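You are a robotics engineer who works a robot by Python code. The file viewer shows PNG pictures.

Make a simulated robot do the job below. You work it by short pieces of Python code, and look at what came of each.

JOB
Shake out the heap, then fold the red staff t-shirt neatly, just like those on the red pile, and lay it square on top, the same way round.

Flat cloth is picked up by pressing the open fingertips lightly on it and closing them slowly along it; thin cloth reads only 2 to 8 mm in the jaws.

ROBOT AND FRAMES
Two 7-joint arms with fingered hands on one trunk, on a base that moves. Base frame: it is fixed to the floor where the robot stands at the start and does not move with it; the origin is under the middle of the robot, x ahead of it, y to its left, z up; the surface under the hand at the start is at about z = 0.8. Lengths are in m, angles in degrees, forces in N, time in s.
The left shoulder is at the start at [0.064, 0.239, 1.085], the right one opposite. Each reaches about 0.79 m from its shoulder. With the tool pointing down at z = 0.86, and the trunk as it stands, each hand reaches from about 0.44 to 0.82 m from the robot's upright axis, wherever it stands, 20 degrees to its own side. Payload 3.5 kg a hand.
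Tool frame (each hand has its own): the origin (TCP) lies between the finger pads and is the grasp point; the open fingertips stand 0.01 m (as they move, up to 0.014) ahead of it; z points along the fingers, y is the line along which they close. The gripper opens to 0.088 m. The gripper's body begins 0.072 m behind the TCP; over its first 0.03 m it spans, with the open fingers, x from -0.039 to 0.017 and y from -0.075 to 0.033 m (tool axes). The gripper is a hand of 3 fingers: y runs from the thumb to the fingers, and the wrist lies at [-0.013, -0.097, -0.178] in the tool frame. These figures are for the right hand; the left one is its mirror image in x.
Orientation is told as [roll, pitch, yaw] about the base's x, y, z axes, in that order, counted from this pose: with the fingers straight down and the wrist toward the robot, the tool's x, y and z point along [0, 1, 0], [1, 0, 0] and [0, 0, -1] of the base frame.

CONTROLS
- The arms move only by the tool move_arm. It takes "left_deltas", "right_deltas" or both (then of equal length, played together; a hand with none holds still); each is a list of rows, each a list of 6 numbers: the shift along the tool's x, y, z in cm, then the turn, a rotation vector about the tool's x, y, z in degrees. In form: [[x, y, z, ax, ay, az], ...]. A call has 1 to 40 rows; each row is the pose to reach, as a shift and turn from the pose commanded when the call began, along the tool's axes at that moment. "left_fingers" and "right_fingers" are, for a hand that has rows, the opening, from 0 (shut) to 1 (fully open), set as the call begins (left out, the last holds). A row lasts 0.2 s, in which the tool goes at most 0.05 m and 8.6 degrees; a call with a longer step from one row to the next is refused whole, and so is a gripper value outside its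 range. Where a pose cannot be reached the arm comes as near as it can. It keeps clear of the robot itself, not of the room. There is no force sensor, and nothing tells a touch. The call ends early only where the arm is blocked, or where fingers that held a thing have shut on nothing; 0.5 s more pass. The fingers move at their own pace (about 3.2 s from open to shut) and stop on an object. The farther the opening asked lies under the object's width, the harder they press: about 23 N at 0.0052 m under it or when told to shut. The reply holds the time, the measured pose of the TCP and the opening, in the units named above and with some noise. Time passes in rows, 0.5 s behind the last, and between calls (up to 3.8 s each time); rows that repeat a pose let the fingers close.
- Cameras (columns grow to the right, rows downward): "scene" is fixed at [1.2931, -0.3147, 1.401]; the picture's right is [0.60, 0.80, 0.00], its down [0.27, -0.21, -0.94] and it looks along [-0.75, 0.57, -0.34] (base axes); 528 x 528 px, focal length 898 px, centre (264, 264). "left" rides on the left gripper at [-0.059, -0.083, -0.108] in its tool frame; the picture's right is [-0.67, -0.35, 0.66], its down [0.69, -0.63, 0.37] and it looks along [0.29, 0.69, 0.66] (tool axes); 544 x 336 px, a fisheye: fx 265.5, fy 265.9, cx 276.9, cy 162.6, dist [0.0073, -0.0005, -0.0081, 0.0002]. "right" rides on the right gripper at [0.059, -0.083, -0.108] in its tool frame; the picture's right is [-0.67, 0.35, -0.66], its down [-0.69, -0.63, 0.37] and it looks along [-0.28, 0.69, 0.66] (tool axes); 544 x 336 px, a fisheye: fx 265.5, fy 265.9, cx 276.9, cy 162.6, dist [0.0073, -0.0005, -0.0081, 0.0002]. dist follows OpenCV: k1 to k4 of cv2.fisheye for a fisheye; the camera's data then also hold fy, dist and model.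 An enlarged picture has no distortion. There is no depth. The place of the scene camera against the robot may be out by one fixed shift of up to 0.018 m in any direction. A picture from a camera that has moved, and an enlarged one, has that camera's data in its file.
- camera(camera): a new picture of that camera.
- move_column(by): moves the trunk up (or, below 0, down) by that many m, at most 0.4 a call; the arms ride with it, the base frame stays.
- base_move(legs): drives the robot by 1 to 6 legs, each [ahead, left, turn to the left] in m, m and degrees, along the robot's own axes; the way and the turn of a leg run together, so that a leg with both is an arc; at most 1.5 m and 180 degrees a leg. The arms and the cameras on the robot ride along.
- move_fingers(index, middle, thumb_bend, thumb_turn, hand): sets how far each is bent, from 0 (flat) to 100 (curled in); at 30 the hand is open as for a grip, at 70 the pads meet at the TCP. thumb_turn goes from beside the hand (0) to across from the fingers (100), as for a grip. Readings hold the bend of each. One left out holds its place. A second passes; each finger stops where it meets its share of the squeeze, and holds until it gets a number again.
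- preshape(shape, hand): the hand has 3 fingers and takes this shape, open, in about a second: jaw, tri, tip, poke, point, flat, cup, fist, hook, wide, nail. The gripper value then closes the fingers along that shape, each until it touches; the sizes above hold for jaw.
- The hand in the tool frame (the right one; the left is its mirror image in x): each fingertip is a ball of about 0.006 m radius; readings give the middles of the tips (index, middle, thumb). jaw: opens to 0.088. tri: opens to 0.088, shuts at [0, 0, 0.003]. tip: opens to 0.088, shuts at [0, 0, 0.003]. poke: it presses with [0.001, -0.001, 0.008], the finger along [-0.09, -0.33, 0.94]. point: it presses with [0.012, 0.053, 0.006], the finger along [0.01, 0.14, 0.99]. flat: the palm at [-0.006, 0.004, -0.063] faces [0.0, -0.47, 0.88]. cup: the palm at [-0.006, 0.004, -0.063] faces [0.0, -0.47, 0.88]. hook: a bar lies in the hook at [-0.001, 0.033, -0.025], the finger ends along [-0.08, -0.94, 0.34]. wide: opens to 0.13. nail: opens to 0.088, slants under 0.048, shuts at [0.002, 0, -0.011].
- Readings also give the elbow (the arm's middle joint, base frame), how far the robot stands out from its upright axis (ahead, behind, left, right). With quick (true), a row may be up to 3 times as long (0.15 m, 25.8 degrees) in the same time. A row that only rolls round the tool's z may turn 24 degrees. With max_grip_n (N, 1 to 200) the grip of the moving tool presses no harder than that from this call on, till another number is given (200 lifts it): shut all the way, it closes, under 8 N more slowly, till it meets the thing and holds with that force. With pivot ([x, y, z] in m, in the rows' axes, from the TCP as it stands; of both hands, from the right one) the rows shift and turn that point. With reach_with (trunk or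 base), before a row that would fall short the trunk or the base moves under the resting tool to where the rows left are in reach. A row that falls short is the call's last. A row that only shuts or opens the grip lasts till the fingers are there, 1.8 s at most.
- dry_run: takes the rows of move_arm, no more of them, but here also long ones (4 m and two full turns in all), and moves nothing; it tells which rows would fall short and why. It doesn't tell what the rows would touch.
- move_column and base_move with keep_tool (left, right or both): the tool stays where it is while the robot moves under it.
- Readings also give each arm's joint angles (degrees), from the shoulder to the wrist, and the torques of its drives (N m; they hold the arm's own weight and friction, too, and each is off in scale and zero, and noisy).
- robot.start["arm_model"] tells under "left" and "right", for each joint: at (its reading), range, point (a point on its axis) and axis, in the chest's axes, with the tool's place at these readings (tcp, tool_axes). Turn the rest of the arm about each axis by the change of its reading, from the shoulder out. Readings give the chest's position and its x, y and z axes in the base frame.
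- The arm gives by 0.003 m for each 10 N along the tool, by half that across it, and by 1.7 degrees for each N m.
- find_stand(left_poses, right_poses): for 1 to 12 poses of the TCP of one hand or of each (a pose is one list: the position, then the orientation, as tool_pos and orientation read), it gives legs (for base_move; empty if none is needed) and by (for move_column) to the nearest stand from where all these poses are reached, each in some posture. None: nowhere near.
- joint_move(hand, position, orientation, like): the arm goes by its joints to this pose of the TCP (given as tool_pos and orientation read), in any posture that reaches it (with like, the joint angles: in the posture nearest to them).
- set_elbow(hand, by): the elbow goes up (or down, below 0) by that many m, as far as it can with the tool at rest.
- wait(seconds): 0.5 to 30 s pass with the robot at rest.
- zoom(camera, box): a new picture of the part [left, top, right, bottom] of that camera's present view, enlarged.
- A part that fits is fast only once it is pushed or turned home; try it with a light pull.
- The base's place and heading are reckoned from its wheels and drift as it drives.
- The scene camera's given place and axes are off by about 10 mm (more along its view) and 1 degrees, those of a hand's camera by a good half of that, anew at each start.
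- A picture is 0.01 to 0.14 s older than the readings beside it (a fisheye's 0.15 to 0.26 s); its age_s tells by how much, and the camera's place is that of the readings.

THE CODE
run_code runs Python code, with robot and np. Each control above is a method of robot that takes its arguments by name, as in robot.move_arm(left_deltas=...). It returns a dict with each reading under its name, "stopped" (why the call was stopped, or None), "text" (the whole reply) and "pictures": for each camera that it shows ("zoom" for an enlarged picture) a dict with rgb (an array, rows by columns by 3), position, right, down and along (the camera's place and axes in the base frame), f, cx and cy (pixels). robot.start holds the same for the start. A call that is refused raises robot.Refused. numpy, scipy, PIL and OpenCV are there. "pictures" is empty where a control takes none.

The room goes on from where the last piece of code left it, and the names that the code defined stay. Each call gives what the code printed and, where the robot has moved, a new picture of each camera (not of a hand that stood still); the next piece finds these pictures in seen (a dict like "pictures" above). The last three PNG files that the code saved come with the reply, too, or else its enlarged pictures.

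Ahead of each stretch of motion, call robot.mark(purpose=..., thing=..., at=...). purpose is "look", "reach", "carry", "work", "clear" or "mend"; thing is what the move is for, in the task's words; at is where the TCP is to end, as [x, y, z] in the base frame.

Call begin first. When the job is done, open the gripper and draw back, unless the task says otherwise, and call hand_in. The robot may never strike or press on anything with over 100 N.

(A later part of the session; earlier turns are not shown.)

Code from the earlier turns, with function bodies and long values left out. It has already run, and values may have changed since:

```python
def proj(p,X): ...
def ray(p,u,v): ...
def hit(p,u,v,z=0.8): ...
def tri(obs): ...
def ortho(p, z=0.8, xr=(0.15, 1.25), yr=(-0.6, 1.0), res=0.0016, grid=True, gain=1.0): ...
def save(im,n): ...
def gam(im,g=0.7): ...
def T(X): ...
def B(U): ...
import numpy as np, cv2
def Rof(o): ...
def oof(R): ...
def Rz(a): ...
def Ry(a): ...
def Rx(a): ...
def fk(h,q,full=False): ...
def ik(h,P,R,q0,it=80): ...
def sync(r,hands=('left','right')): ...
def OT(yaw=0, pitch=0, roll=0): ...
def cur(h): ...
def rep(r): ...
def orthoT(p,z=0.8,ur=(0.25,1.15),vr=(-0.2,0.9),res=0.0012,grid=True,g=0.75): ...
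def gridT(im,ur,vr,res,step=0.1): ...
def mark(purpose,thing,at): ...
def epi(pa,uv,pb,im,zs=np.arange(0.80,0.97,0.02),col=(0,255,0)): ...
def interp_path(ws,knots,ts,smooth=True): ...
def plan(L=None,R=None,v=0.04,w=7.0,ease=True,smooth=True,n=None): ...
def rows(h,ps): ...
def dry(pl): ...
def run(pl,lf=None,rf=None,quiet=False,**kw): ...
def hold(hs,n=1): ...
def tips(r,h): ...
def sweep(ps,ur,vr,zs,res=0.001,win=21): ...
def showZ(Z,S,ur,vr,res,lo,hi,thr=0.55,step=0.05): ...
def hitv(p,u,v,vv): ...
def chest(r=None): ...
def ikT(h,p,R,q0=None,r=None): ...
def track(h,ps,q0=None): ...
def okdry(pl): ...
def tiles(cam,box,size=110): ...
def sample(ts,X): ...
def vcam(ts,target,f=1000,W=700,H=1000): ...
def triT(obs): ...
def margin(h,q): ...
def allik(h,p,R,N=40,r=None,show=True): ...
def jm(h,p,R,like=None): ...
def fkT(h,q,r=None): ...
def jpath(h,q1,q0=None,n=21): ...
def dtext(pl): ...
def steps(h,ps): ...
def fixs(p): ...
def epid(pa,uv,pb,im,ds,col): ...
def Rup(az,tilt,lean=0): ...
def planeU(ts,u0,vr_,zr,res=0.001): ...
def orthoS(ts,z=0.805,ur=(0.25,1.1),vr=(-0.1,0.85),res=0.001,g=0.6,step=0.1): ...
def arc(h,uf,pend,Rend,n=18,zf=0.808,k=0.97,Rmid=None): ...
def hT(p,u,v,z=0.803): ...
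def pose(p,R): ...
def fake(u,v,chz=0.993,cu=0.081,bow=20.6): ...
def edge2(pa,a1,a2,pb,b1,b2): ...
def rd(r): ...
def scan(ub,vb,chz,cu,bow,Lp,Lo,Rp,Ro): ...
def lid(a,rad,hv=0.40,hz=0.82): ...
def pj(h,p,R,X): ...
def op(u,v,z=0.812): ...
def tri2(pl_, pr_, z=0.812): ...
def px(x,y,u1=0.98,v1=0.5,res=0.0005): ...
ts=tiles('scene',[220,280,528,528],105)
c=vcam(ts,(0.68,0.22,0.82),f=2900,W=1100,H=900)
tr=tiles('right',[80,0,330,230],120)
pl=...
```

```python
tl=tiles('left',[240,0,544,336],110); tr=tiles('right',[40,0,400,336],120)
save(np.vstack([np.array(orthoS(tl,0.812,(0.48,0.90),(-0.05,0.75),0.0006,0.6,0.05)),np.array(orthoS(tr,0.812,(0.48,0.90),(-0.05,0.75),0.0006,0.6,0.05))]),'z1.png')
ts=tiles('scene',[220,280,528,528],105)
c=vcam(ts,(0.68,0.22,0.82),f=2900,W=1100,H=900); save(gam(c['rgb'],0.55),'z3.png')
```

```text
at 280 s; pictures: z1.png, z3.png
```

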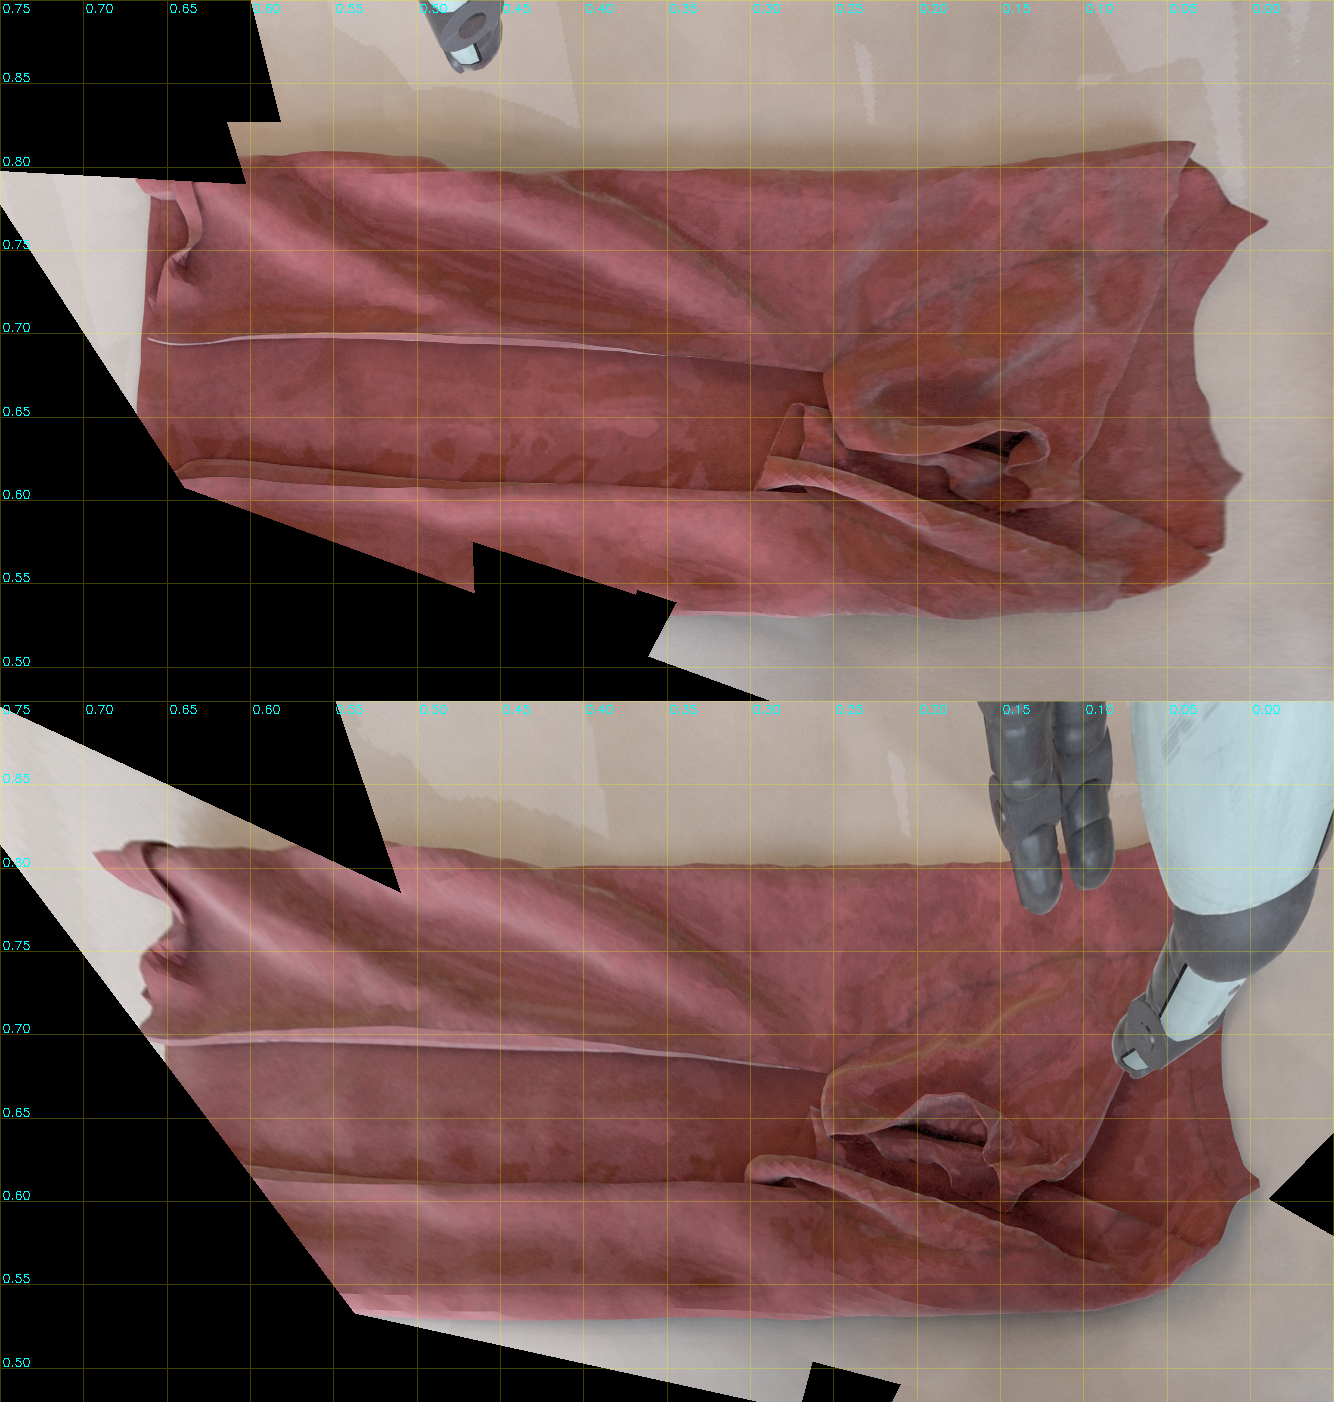

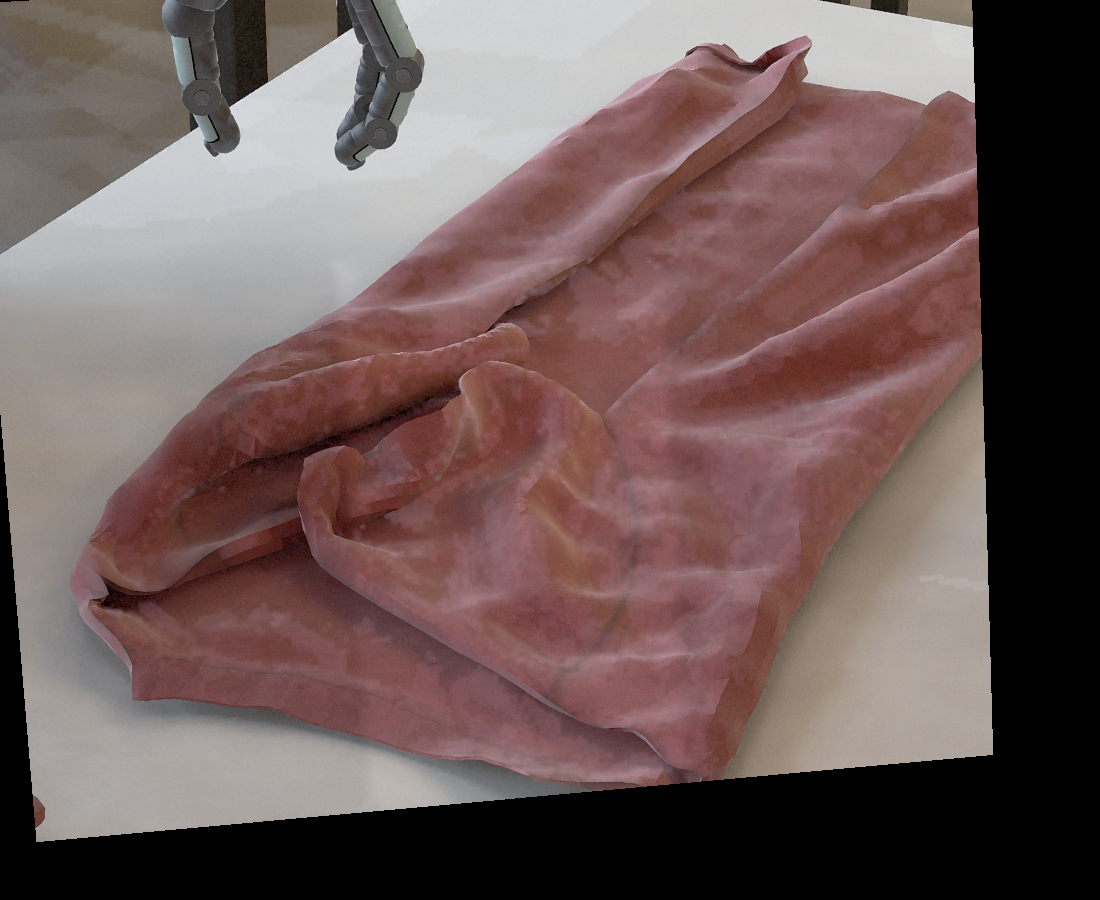

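```python
mark('reach','red staff t-shirt: hem corners',(0.67,0.66,0.98))
r=robot.base_move(legs=[[-0.005,0.22,0]],keep_tool='left'); sync(r)
r=robot.base_move(legs=[[-0.012,0.265,0]]); sync(r); rep(r)
```

```text
t=287.1 stopped=None
 left: uvz=[0.7484 0.7493 1.0002] rpy=[  0.   0. -54.] w=0.0347 q=[96, 48, -24, 82, 120, -118, 35] elbow=[0.53 0.97 0.99]
 right: uvz=[0.5999 0.6177 0.9795] rpy=[-0.2  0.3 26. ] w=0.035 q=[139, 56, -84, 117, 112, -82, 93] elbow=[0.48 0.28 1.17]
 base uv=[0.117 0.614] hd=-0.4 trunk=[-0.088, 0.367] chest=[0.192 0.616 0.994] bow=20.5
at 287 s; pictures: scene, right, left
```

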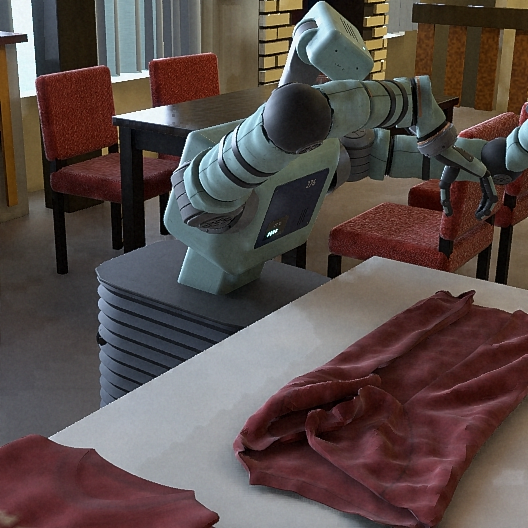

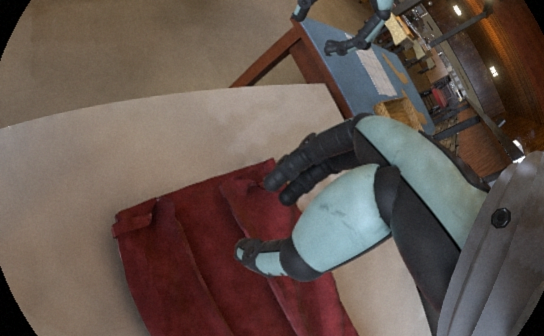

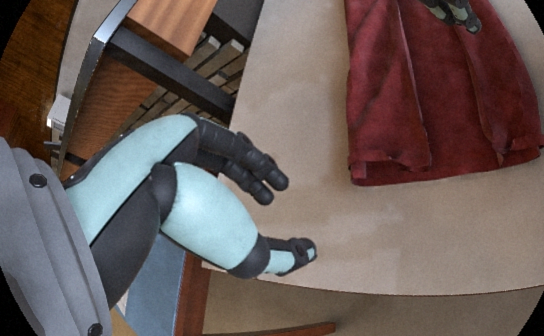

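```python
tl=tiles('left',[240,0,544,336],110); tr=tiles('right',[40,40,400,336],120)
save(np.hstack([np.array(orthoS(tl,0.808,(0.48,0.88),(0.45,0.78),0.0004,0.6,0.025)),np.array(orthoS(tr,0.808,(0.48,0.88),(0.45,0.78),0.0004,0.6,0.025))]),'z1.png')
a=vcam(tl,(0.67,0.65,0.81),f=900,W=900,H=900); b=vcam(tr,(0.67,0.65,0.81),f=900,W=900,H=900)
save(np.hstack([gam(a['rgb'],0.55),gam(b['rgb'],0.55)]),'z2.png')
print(T(tl[0]['position']),T(tr[0]['position']))
```

```text
[0.65176905 0.78158671 1.1081    ] [0.49931346 0.63461412 1.0881    ]
at 287 s; pictures: z1.png, z2.png
```

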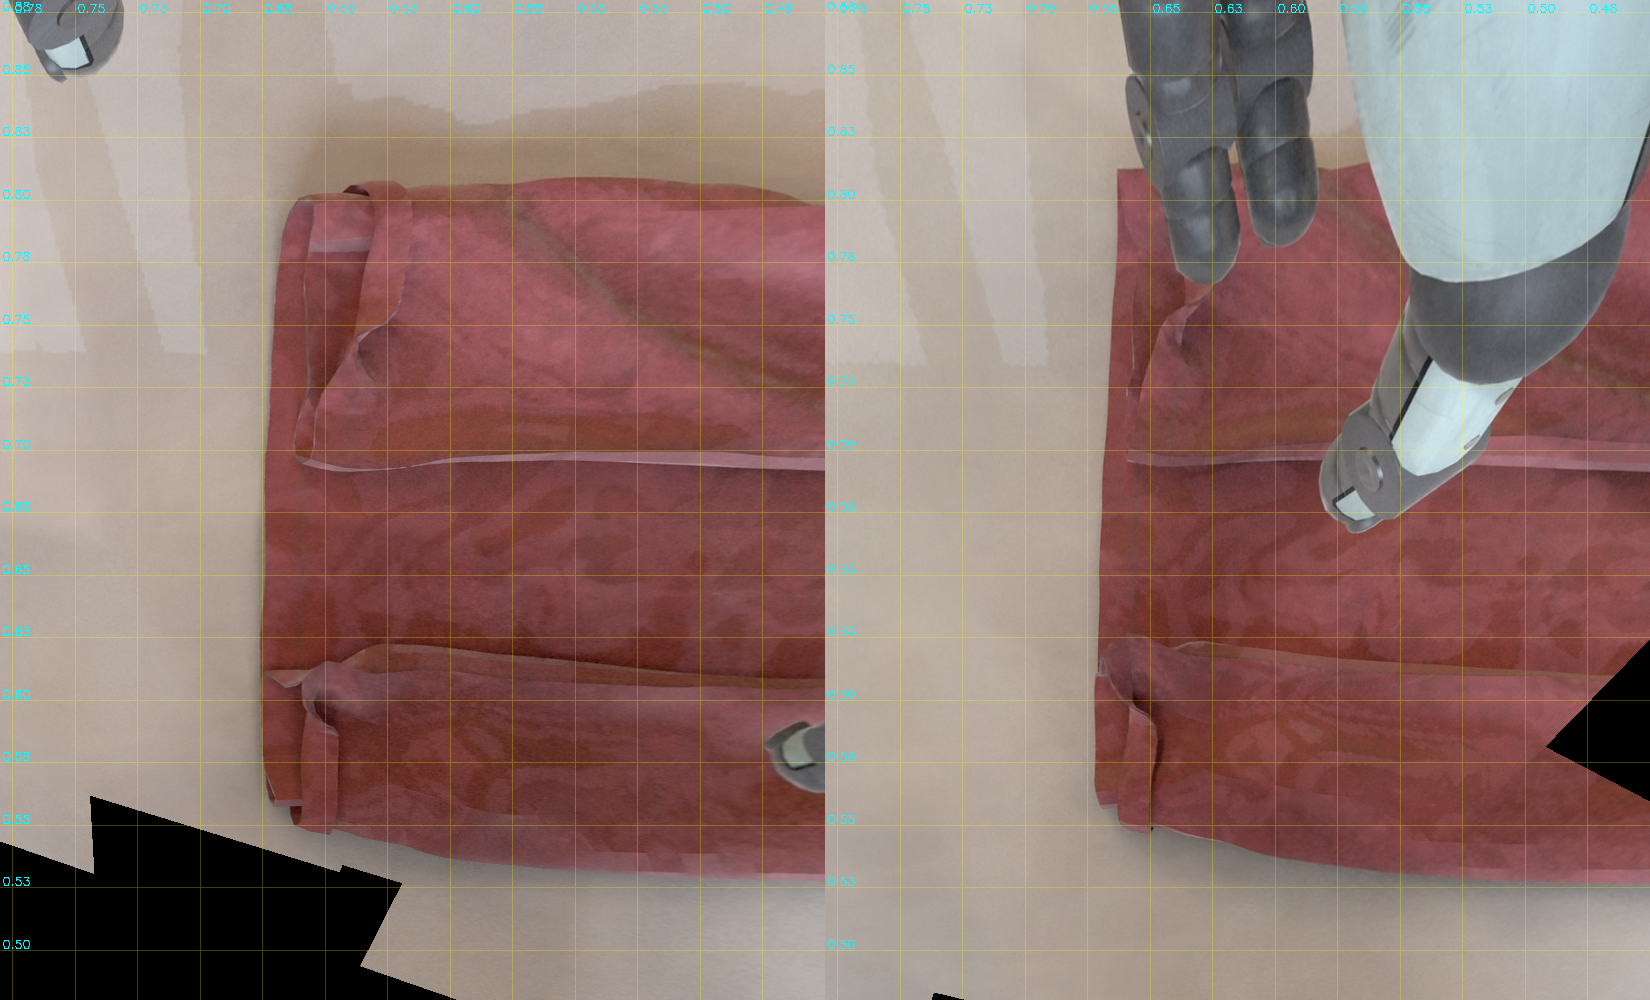

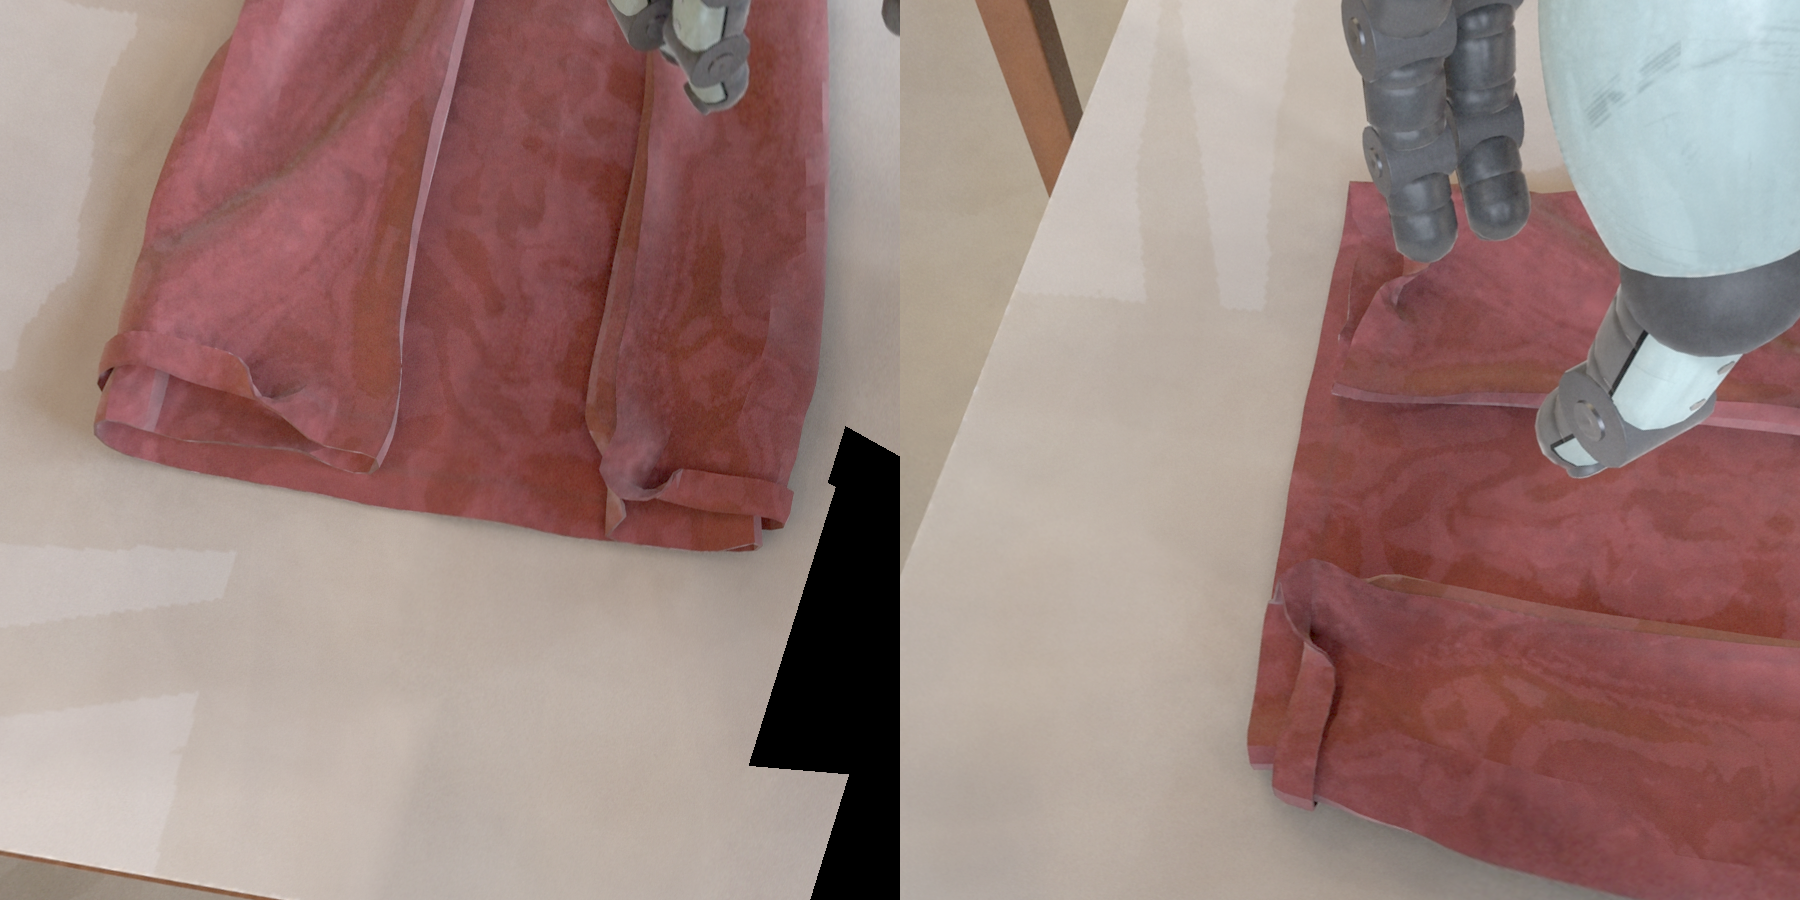

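```python
mark('reach','red staff t-shirt: hem corners',(0.672,0.653,0.811))
pLh=np.array([0.765,0.649,0.811]); pRh=np.array([0.581,0.659,0.811]); RLh=OT(-86); RRh=OT(82)
pl=plan(L=[(pLh+[0,0.02,0.09],OT(-80)),(pLh+[0,0,0.035],RLh)],R=[(pRh+[0.003,-0.006,0.09],OT(68)),(pRh+[0,0,0.035],RRh)])
for h in pl: print(h,np.round(track(h,pl[h])[-1][0]).astype(int).tolist())
if okdry(pl): r=run(pl,lf=0.57,rf=0.53)
rd(r)
```

```text
left [87, 26, -21, 64, 111, -114, -6]
right [107, 48, -73, 112, 108, -62, 22]
t=290.5 stopped=None
 left: uvz=[0.7654 0.6492 0.8458] rpy=[ -0.3   0.1 -85.8] w=0.0487 q=[87, 26, -22, 65, 112, -114, -5] elbow=[0.54 0.88 0.91]
 right: uvz=[0.5807 0.6581 0.8458] rpy=[ 0.2 -0.2 81.7] w=0.0454 q=[107, 49, -72, 113, 108, -62, 24] elbow=[0.53 0.27 1.02]
 base uv=[0.117 0.614] hd=-0.4 trunk=[-0.088, 0.367] chest=[0.193 0.615 0.994] bow=20.5
left cmd [0.765 0.649 0.846] meas [0.7654 0.6492 0.8458] tips [[0.763, 0.6179, 0.8427], [0.7769, 0.6191, 0.8428], [0.7635, 0.6812, 0.8436]] w 0.0487 tq [13.26, 3.61, 5.2, 2.3, 0.3, 0.32, 0.17]
right cmd [0.581 0.659 0.846] meas [0.5807 0.6581 0.8458] tips [[0.5798, 0.6873, 0.8423], [0.5937, 0.6853, 0.8427], [0.5762, 0.6286, 0.8436]] w 0.0454 tq [13.89, 4.04, 6.63, -1.4, 0.13, 0.15, -0.01]
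at 291 s; pictures: scene, right, left
```

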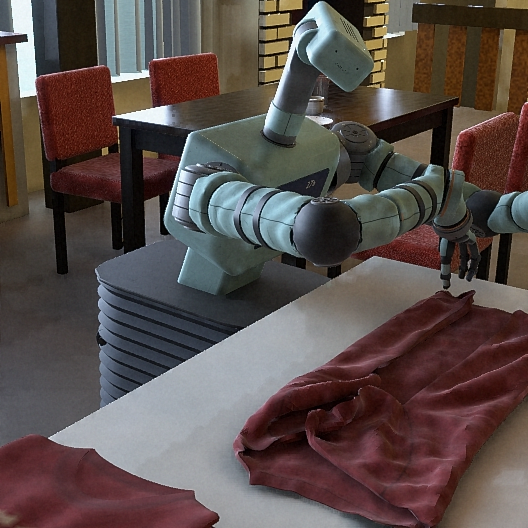

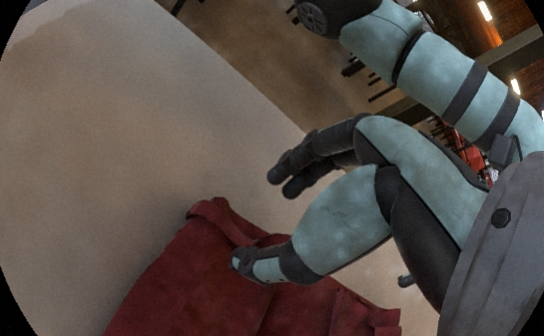

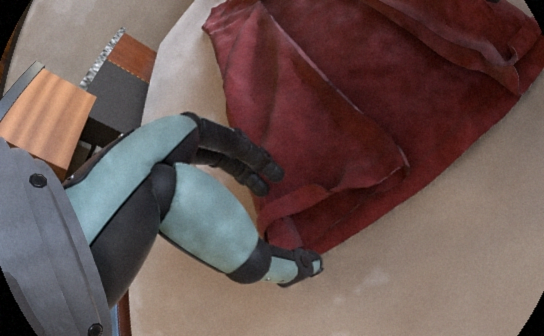

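```python
r=run(plan(L=[(pLh+[0,0,-0.0005],RLh)],R=[(pRh+[0,0,-0.0005],RRh)],v=0.012),quiet=True); rd(r)
r=run(plan(L=[(pLh+[0,-0.016,-0.001],RLh)],R=[(pRh+[0,-0.014,-0.001],RRh)],n=9,ease=False),lf=0.0,rf=0.0,quiet=True); rd(r)
mark('work','red staff t-shirt: fold the hem up to the shoulders',(0.672,0.075,0.84))
r=run(plan(L=[((0.766,0.615,0.875),RLh)],R=[((0.58,0.622,0.875),RRh)],v=0.022))
```

```text
left cmd [0.765  0.649  0.8105] meas [0.7647 0.6483 0.8126] tips [[0.7624, 0.6171, 0.8096], [0.7763, 0.6182, 0.8097], [0.7629, 0.6804, 0.8102]] w 0.0487 tq [10.24, 3.74, 3.78, 1.85, 0.02, -0.19, 0.1]
right cmd [0.581  0.659  0.8105] meas [0.5807 0.6581 0.8125] tips [[0.5797, 0.6873, 0.809], [0.5937, 0.6853, 0.8093], [0.5774, 0.6282, 0.8104]] w 0.0459 tq [11.98, 3.09, 4.27, -1.07, 0.14, -0.24, -0.02]
left cmd [0.765 0.633 0.81 ] meas [0.7644 0.6312 0.8131] tips [[0.7608, 0.6201, 0.8097], [0.7748, 0.6242, 0.8087], [0.7648, 0.6383, 0.8091]] w 0.0022 tq [9.32, 4.61, 2.67, 1.1, -0.44, -0.89, 0.11]
right cmd [0.581 0.645 0.81 ] meas [0.5805 0.6439 0.813 ] tips [[0.5755, 0.6436, 0.8109], [0.5893, 0.6428, 0.8104], [0.5782, 0.6276, 0.8119]] w 0.0006 tq [11.05, 3.69, 4.47, -0.83, 0.03, -0.15, -0.09]
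t=296.6 stopped=None
 left: uvz=[0.7663 0.6143 0.8749] rpy=[ -0.1  -0.1 -85.9] w=0.0 q=[93, 23, -23, 61, 112, -113, -4] elbow=[0.55 0.85 0.93]
 right: uvz=[0.5807 0.6208 0.8748] rpy=[ 0.1  0.  82.2] w=0.0 q=[108, 56, -69, 116, 116, -65, 19] elbow=[0.52 0.24 1.04]
 base uv=[0.117 0.614] hd=-0.4 trunk=[-0.088, 0.367] chest=[0.193 0.614 0.994] bow=20.5
at 297 s; pictures: scene, right, left
```

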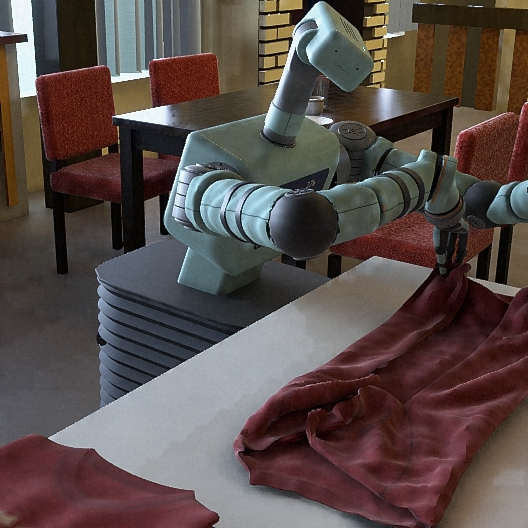

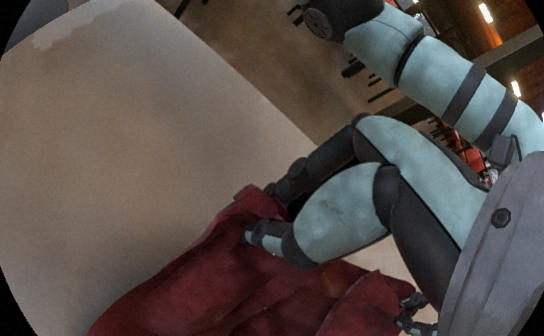

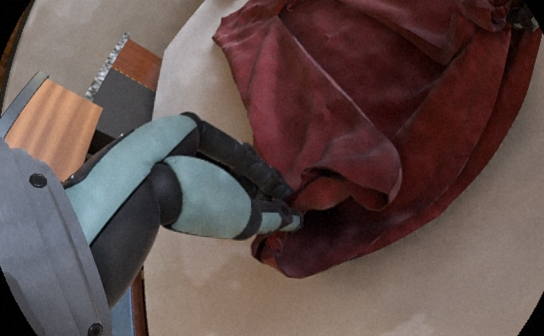

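```python
tl=tiles('left',[230,0,544,300],105); tr=tiles('right',[100,150,440,336],115)
a=vcam(tl,(0.70,0.60,0.84),f=600,W=1000,H=900); b=vcam(tr,(0.62,0.60,0.84),f=600,W=900,H=900)
save(gam(a['rgb'],0.55),'z1.png'); save(gam(b['rgb'],0.55),'z2.png')
ts=tiles('scene',[370,220,528,360],80)
c=vcam(ts,(0.64,0.58,0.85),f=5000,W=1000,H=800); save(gam(c['rgb'],0.55),'z3.png')
```

```text
at 297 s; pictures: z1.png, z2.png, z3.png
```

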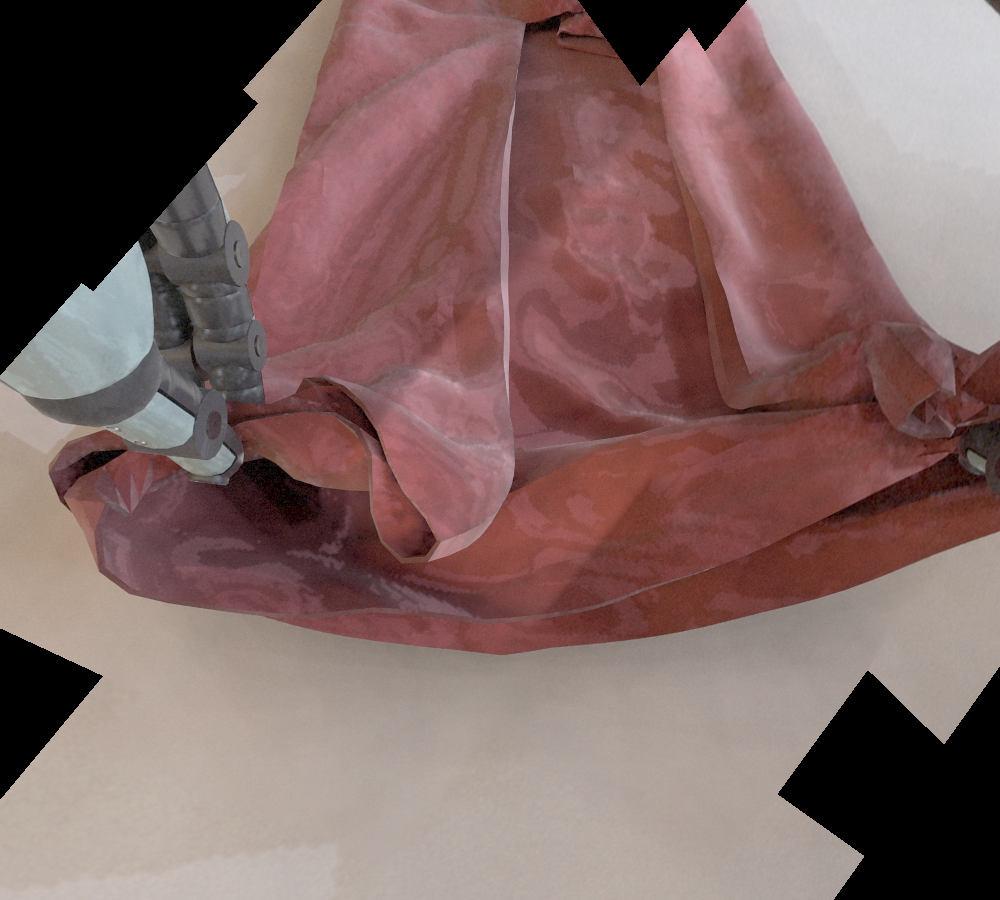

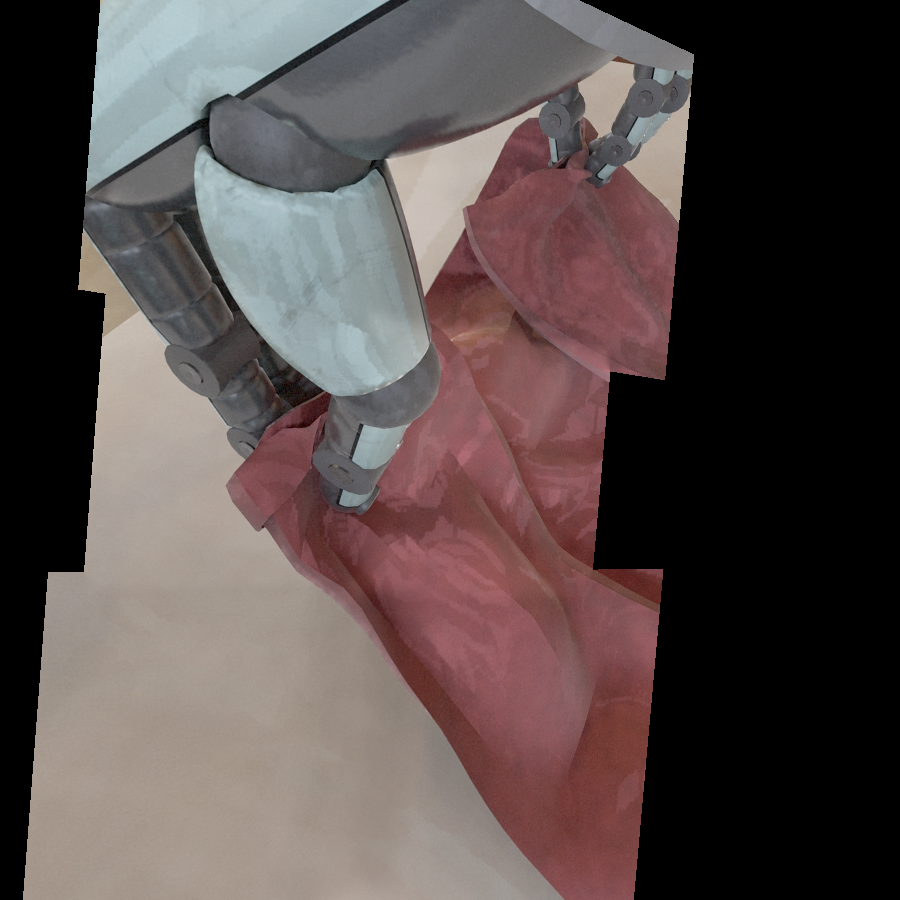

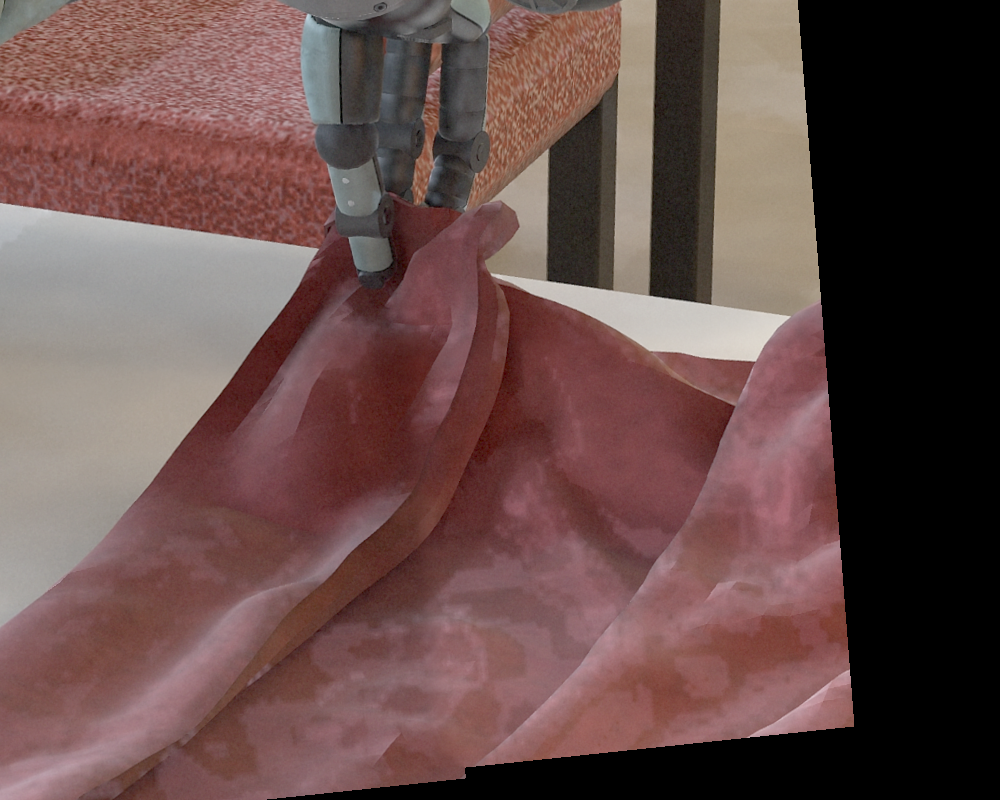

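```python
pl=plan(L=[((0.778,0.59,0.95),OT(-84)),((0.788,0.545,1.005),OT(-82))],R=[((0.574,0.595,0.95),OT(81)),((0.57,0.55,1.005),OT(80))],v=0.03)
if okdry(pl): r=run(pl)
tl=tiles('left',[230,0,544,336],115); tr=tiles('right',[60,100,440,336],130)
a=vcam(tl,(0.68,0.53,0.90),f=500,W=900,H=900); b=vcam(tr,(0.66,0.53,0.90),f=500,W=900,H=900)
save(np.hstack([gam(a['rgb'],0.55),gam(b['rgb'],0.55)]),'z1.png')
ts=tiles('scene',[330,140,528,420],100)
c=vcam(ts,(0.66,0.50,0.92),f=3000,W=900,H=900); save(gam(c['rgb'],0.55),'z3.png')
```

```text
DRY 8 left hand would fall short: row 7, 8 (row 7: the arm is stretched; short by 0.006 m and 0.0 degrees; no clear posture reaches the last pose from here; it does with the base 0.1 m ahead and 0.0 to the left; it does with the tool turned by [14.0, -27.0, 0.0] degrees about the base axes; with reach_with the robot looks for a place from which the rows are in reach)
left fingertips at the last pose, as now bent (base frame): [[0.568, 0.759, 1.002], [0.578, 0.769, 1.001], [0.565, 0.774, 1.002]]
right fingertips at the last pose, as now bent (base frame): [[0.355, 0.704, 1.002], [0.368, 0.705, 1.002], [0.362, 0.692, 1.003]]
at 297 s; pictures: scene, z1.png, z3.png
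```

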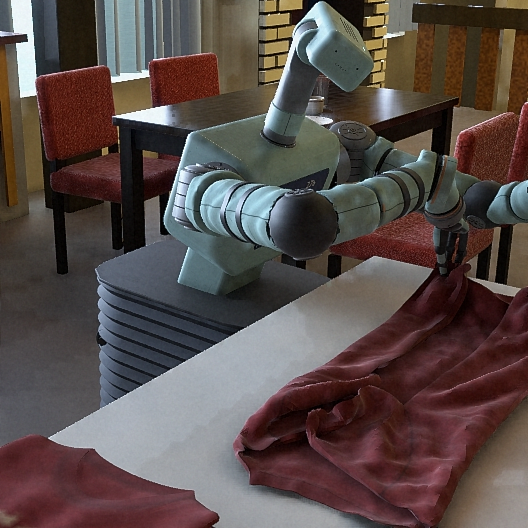

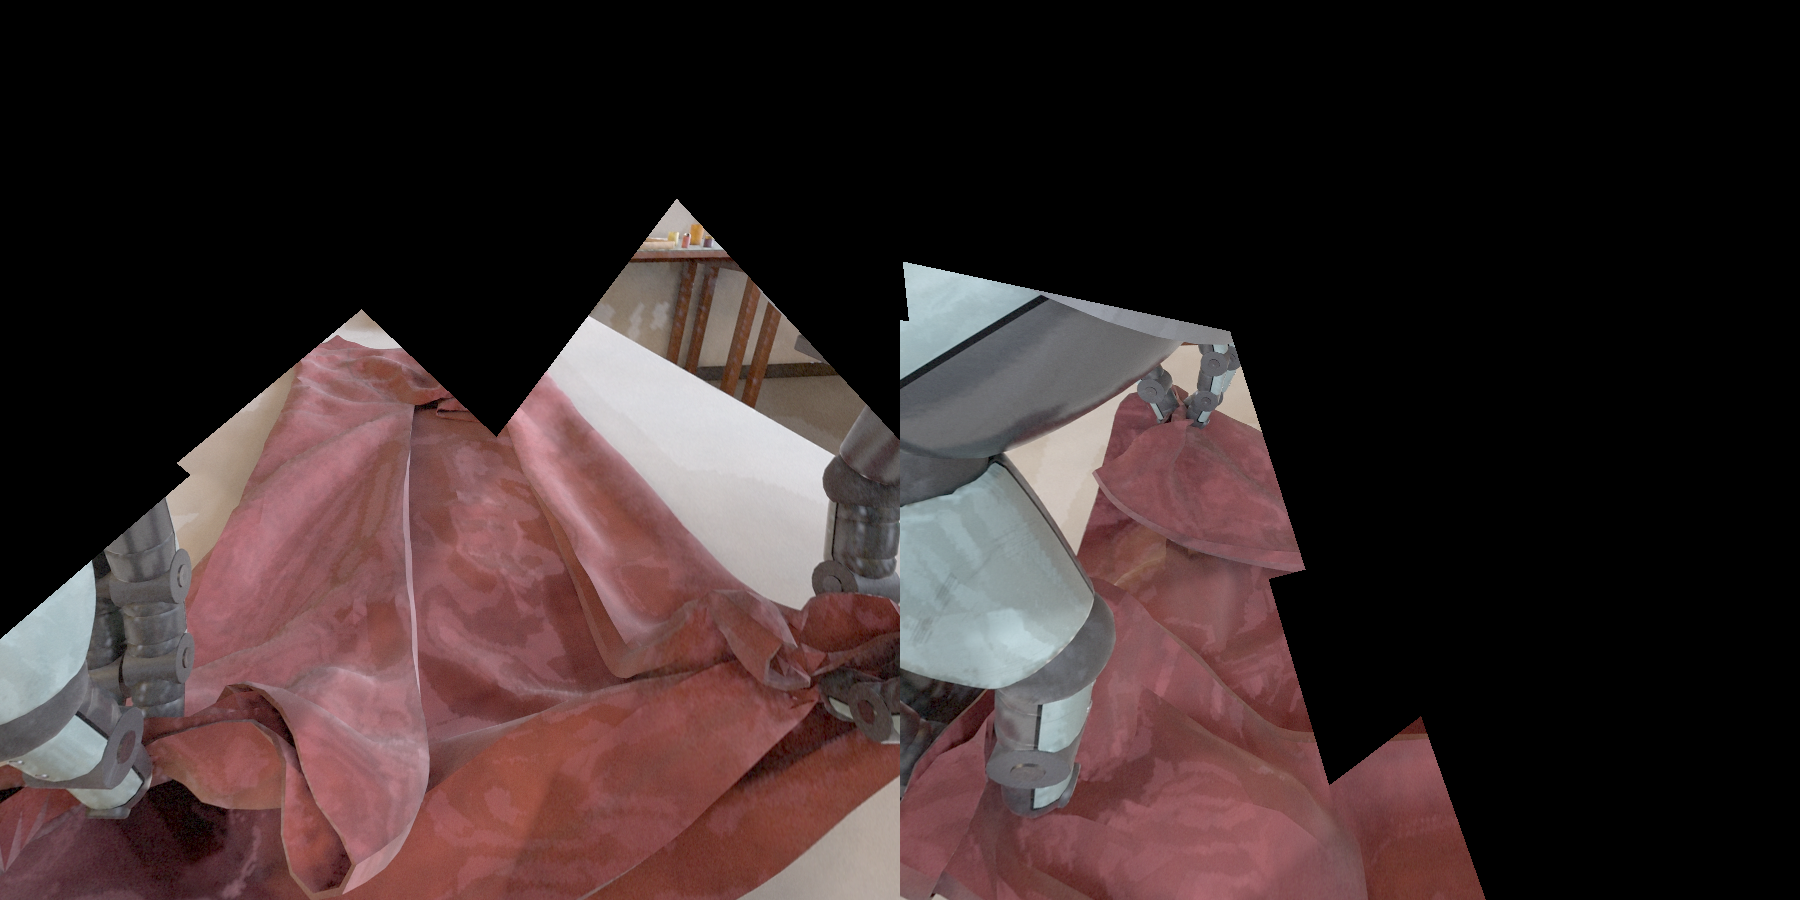

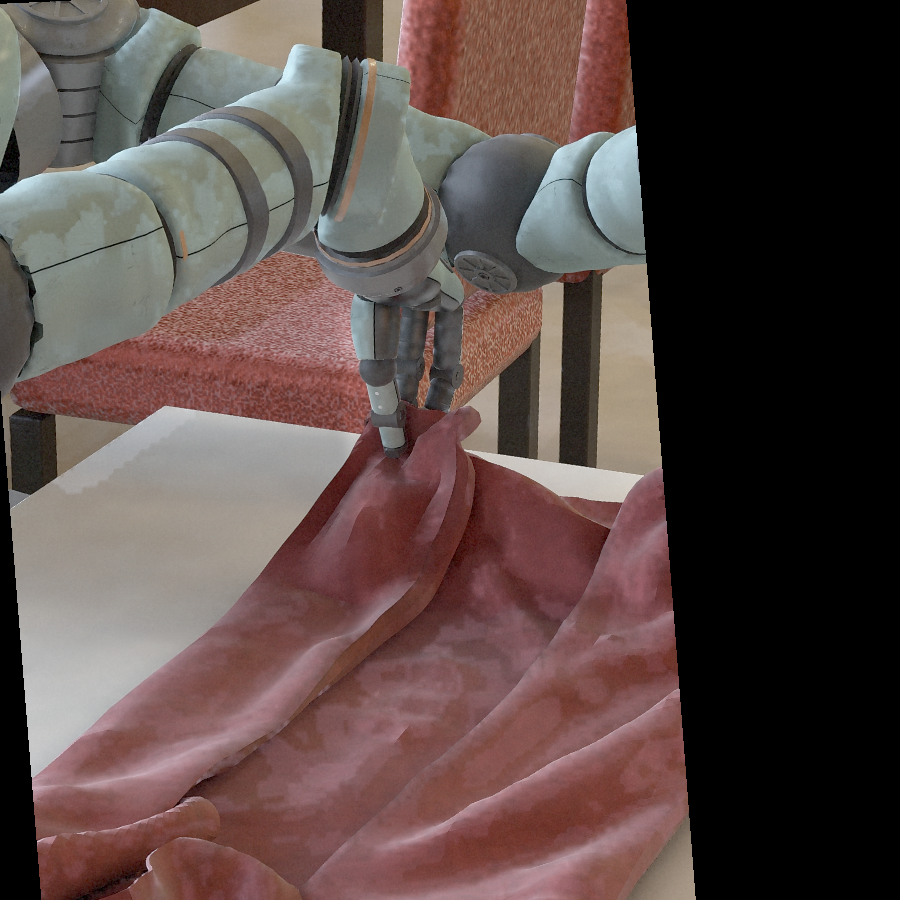

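```python
bv=0.614
for name,L,R in [('lift',[((0.776,0.595,0.93),OT(-78)),((0.782,0.572,0.97),OT(-72))],[((0.575,0.60,0.93),OT(79)),((0.572,0.575,0.97),OT(76))]),
                 ('down',[((0.782,0.572,0.97),OT(-72)),((0.776,bv-0.095,0.84),OT(-68))],[((0.572,0.575,0.97),OT(76)),((0.572,bv-0.10,0.84),OT(72))]),
                 ('pinch',[((0.776,bv-0.095,0.87),OT(-68)),((0.797,bv-0.135,0.811),OT(-55))],[((0.572,bv-0.10,0.87),OT(72)),((0.565,bv-0.135,0.811),OT(55))]),
                 ('pinch2',[((0.776,bv-0.095,0.87),OT(-68)),((0.79,bv-0.135,0.811),OT(-70))],[((0.572,bv-0.10,0.87),OT(72)),((0.57,bv-0.135,0.811),OT(70))])]:
    pl=plan(L=L,R=R,smooth=False); print(name,dtext(pl)['text'].split('\n')[0][:250])
    for h in pl:
        tk=track(h,pl[h]); print('   ',h,np.round(tk[-1][0]).astype(int).tolist())
```

```text
lift every row is in reach
    left [108, 20, -25, 49, 106, -110, 9]
    right [117, 67, -65, 117, 131, -73, 24]
down every row is in reach
    left [95, 13, -31, 55, 90, -93, 7]
    right [97, 77, -68, 129, 110, -58, 18]
pinch every row is in reach
    left [99, 6, -33, 42, 76, -80, 12]
    right [93, 84, -71, 137, 91, -55, 41]
pinch2 every row is in reach
    left [102, 4, -29, 33, 86, -83, -8]
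    right [91, 82, -69, 131, 107, -54, 13]
at 297 s; pictures: scene
```

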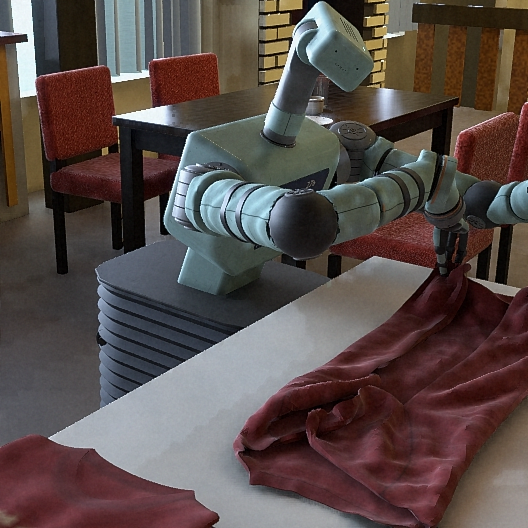

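```python
pl=plan(L=[((0.776,0.595,0.93),OT(-78)),((0.784,0.572,0.975),OT(-72))],R=[((0.575,0.60,0.93),OT(79)),((0.570,0.575,0.975),OT(76))],v=0.03)
if okdry(pl):
    r=run(pl,quiet=True)
    r=robot.base_move(legs=[[0.002,-0.26,0]]); sync(r); rep(r)
tl=tiles('left',[230,0,544,336],115); tr=tiles('right',[60,60,440,336],130)
a=vcam(tl,(0.68,0.33,0.88),f=450,W=900,H=900); b=vcam(tr,(0.66,0.33,0.88),f=450,W=900,H=900)
save(np.hstack([gam(a['rgb'],0.55),gam(b['rgb'],0.55)]),'z1.png')
ts=tiles('scene',[230,200,528,528],110)
c=vcam(ts,(0.67,0.27,0.88),f=2600,W=1000,H=900); save(gam(c['rgb'],0.55),'z3.png')
```

```text
t=301.1 stopped=None
 left: uvz=[0.7849 0.3156 0.9746] rpy=[  0.2   0.1 -72. ] w=0.0 q=[110, 20, -25, 48, 107, -110, 8] elbow=[0.55 0.55 1.02]
 right: uvz=[0.5707 0.3173 0.9747] rpy=[ 0.1 -0.3 76.2] w=0.0 q=[119, 68, -65, 118, 133, -73, 24] elbow=[ 0.48 -0.05  1.1 ]
 base uv=[0.112 0.356] hd=-0.4 trunk=[-0.087, 0.367] chest=[0.194 0.357 0.993] bow=20.6
at 302 s; pictures: scene, right, left, z1.png, z3.png
```

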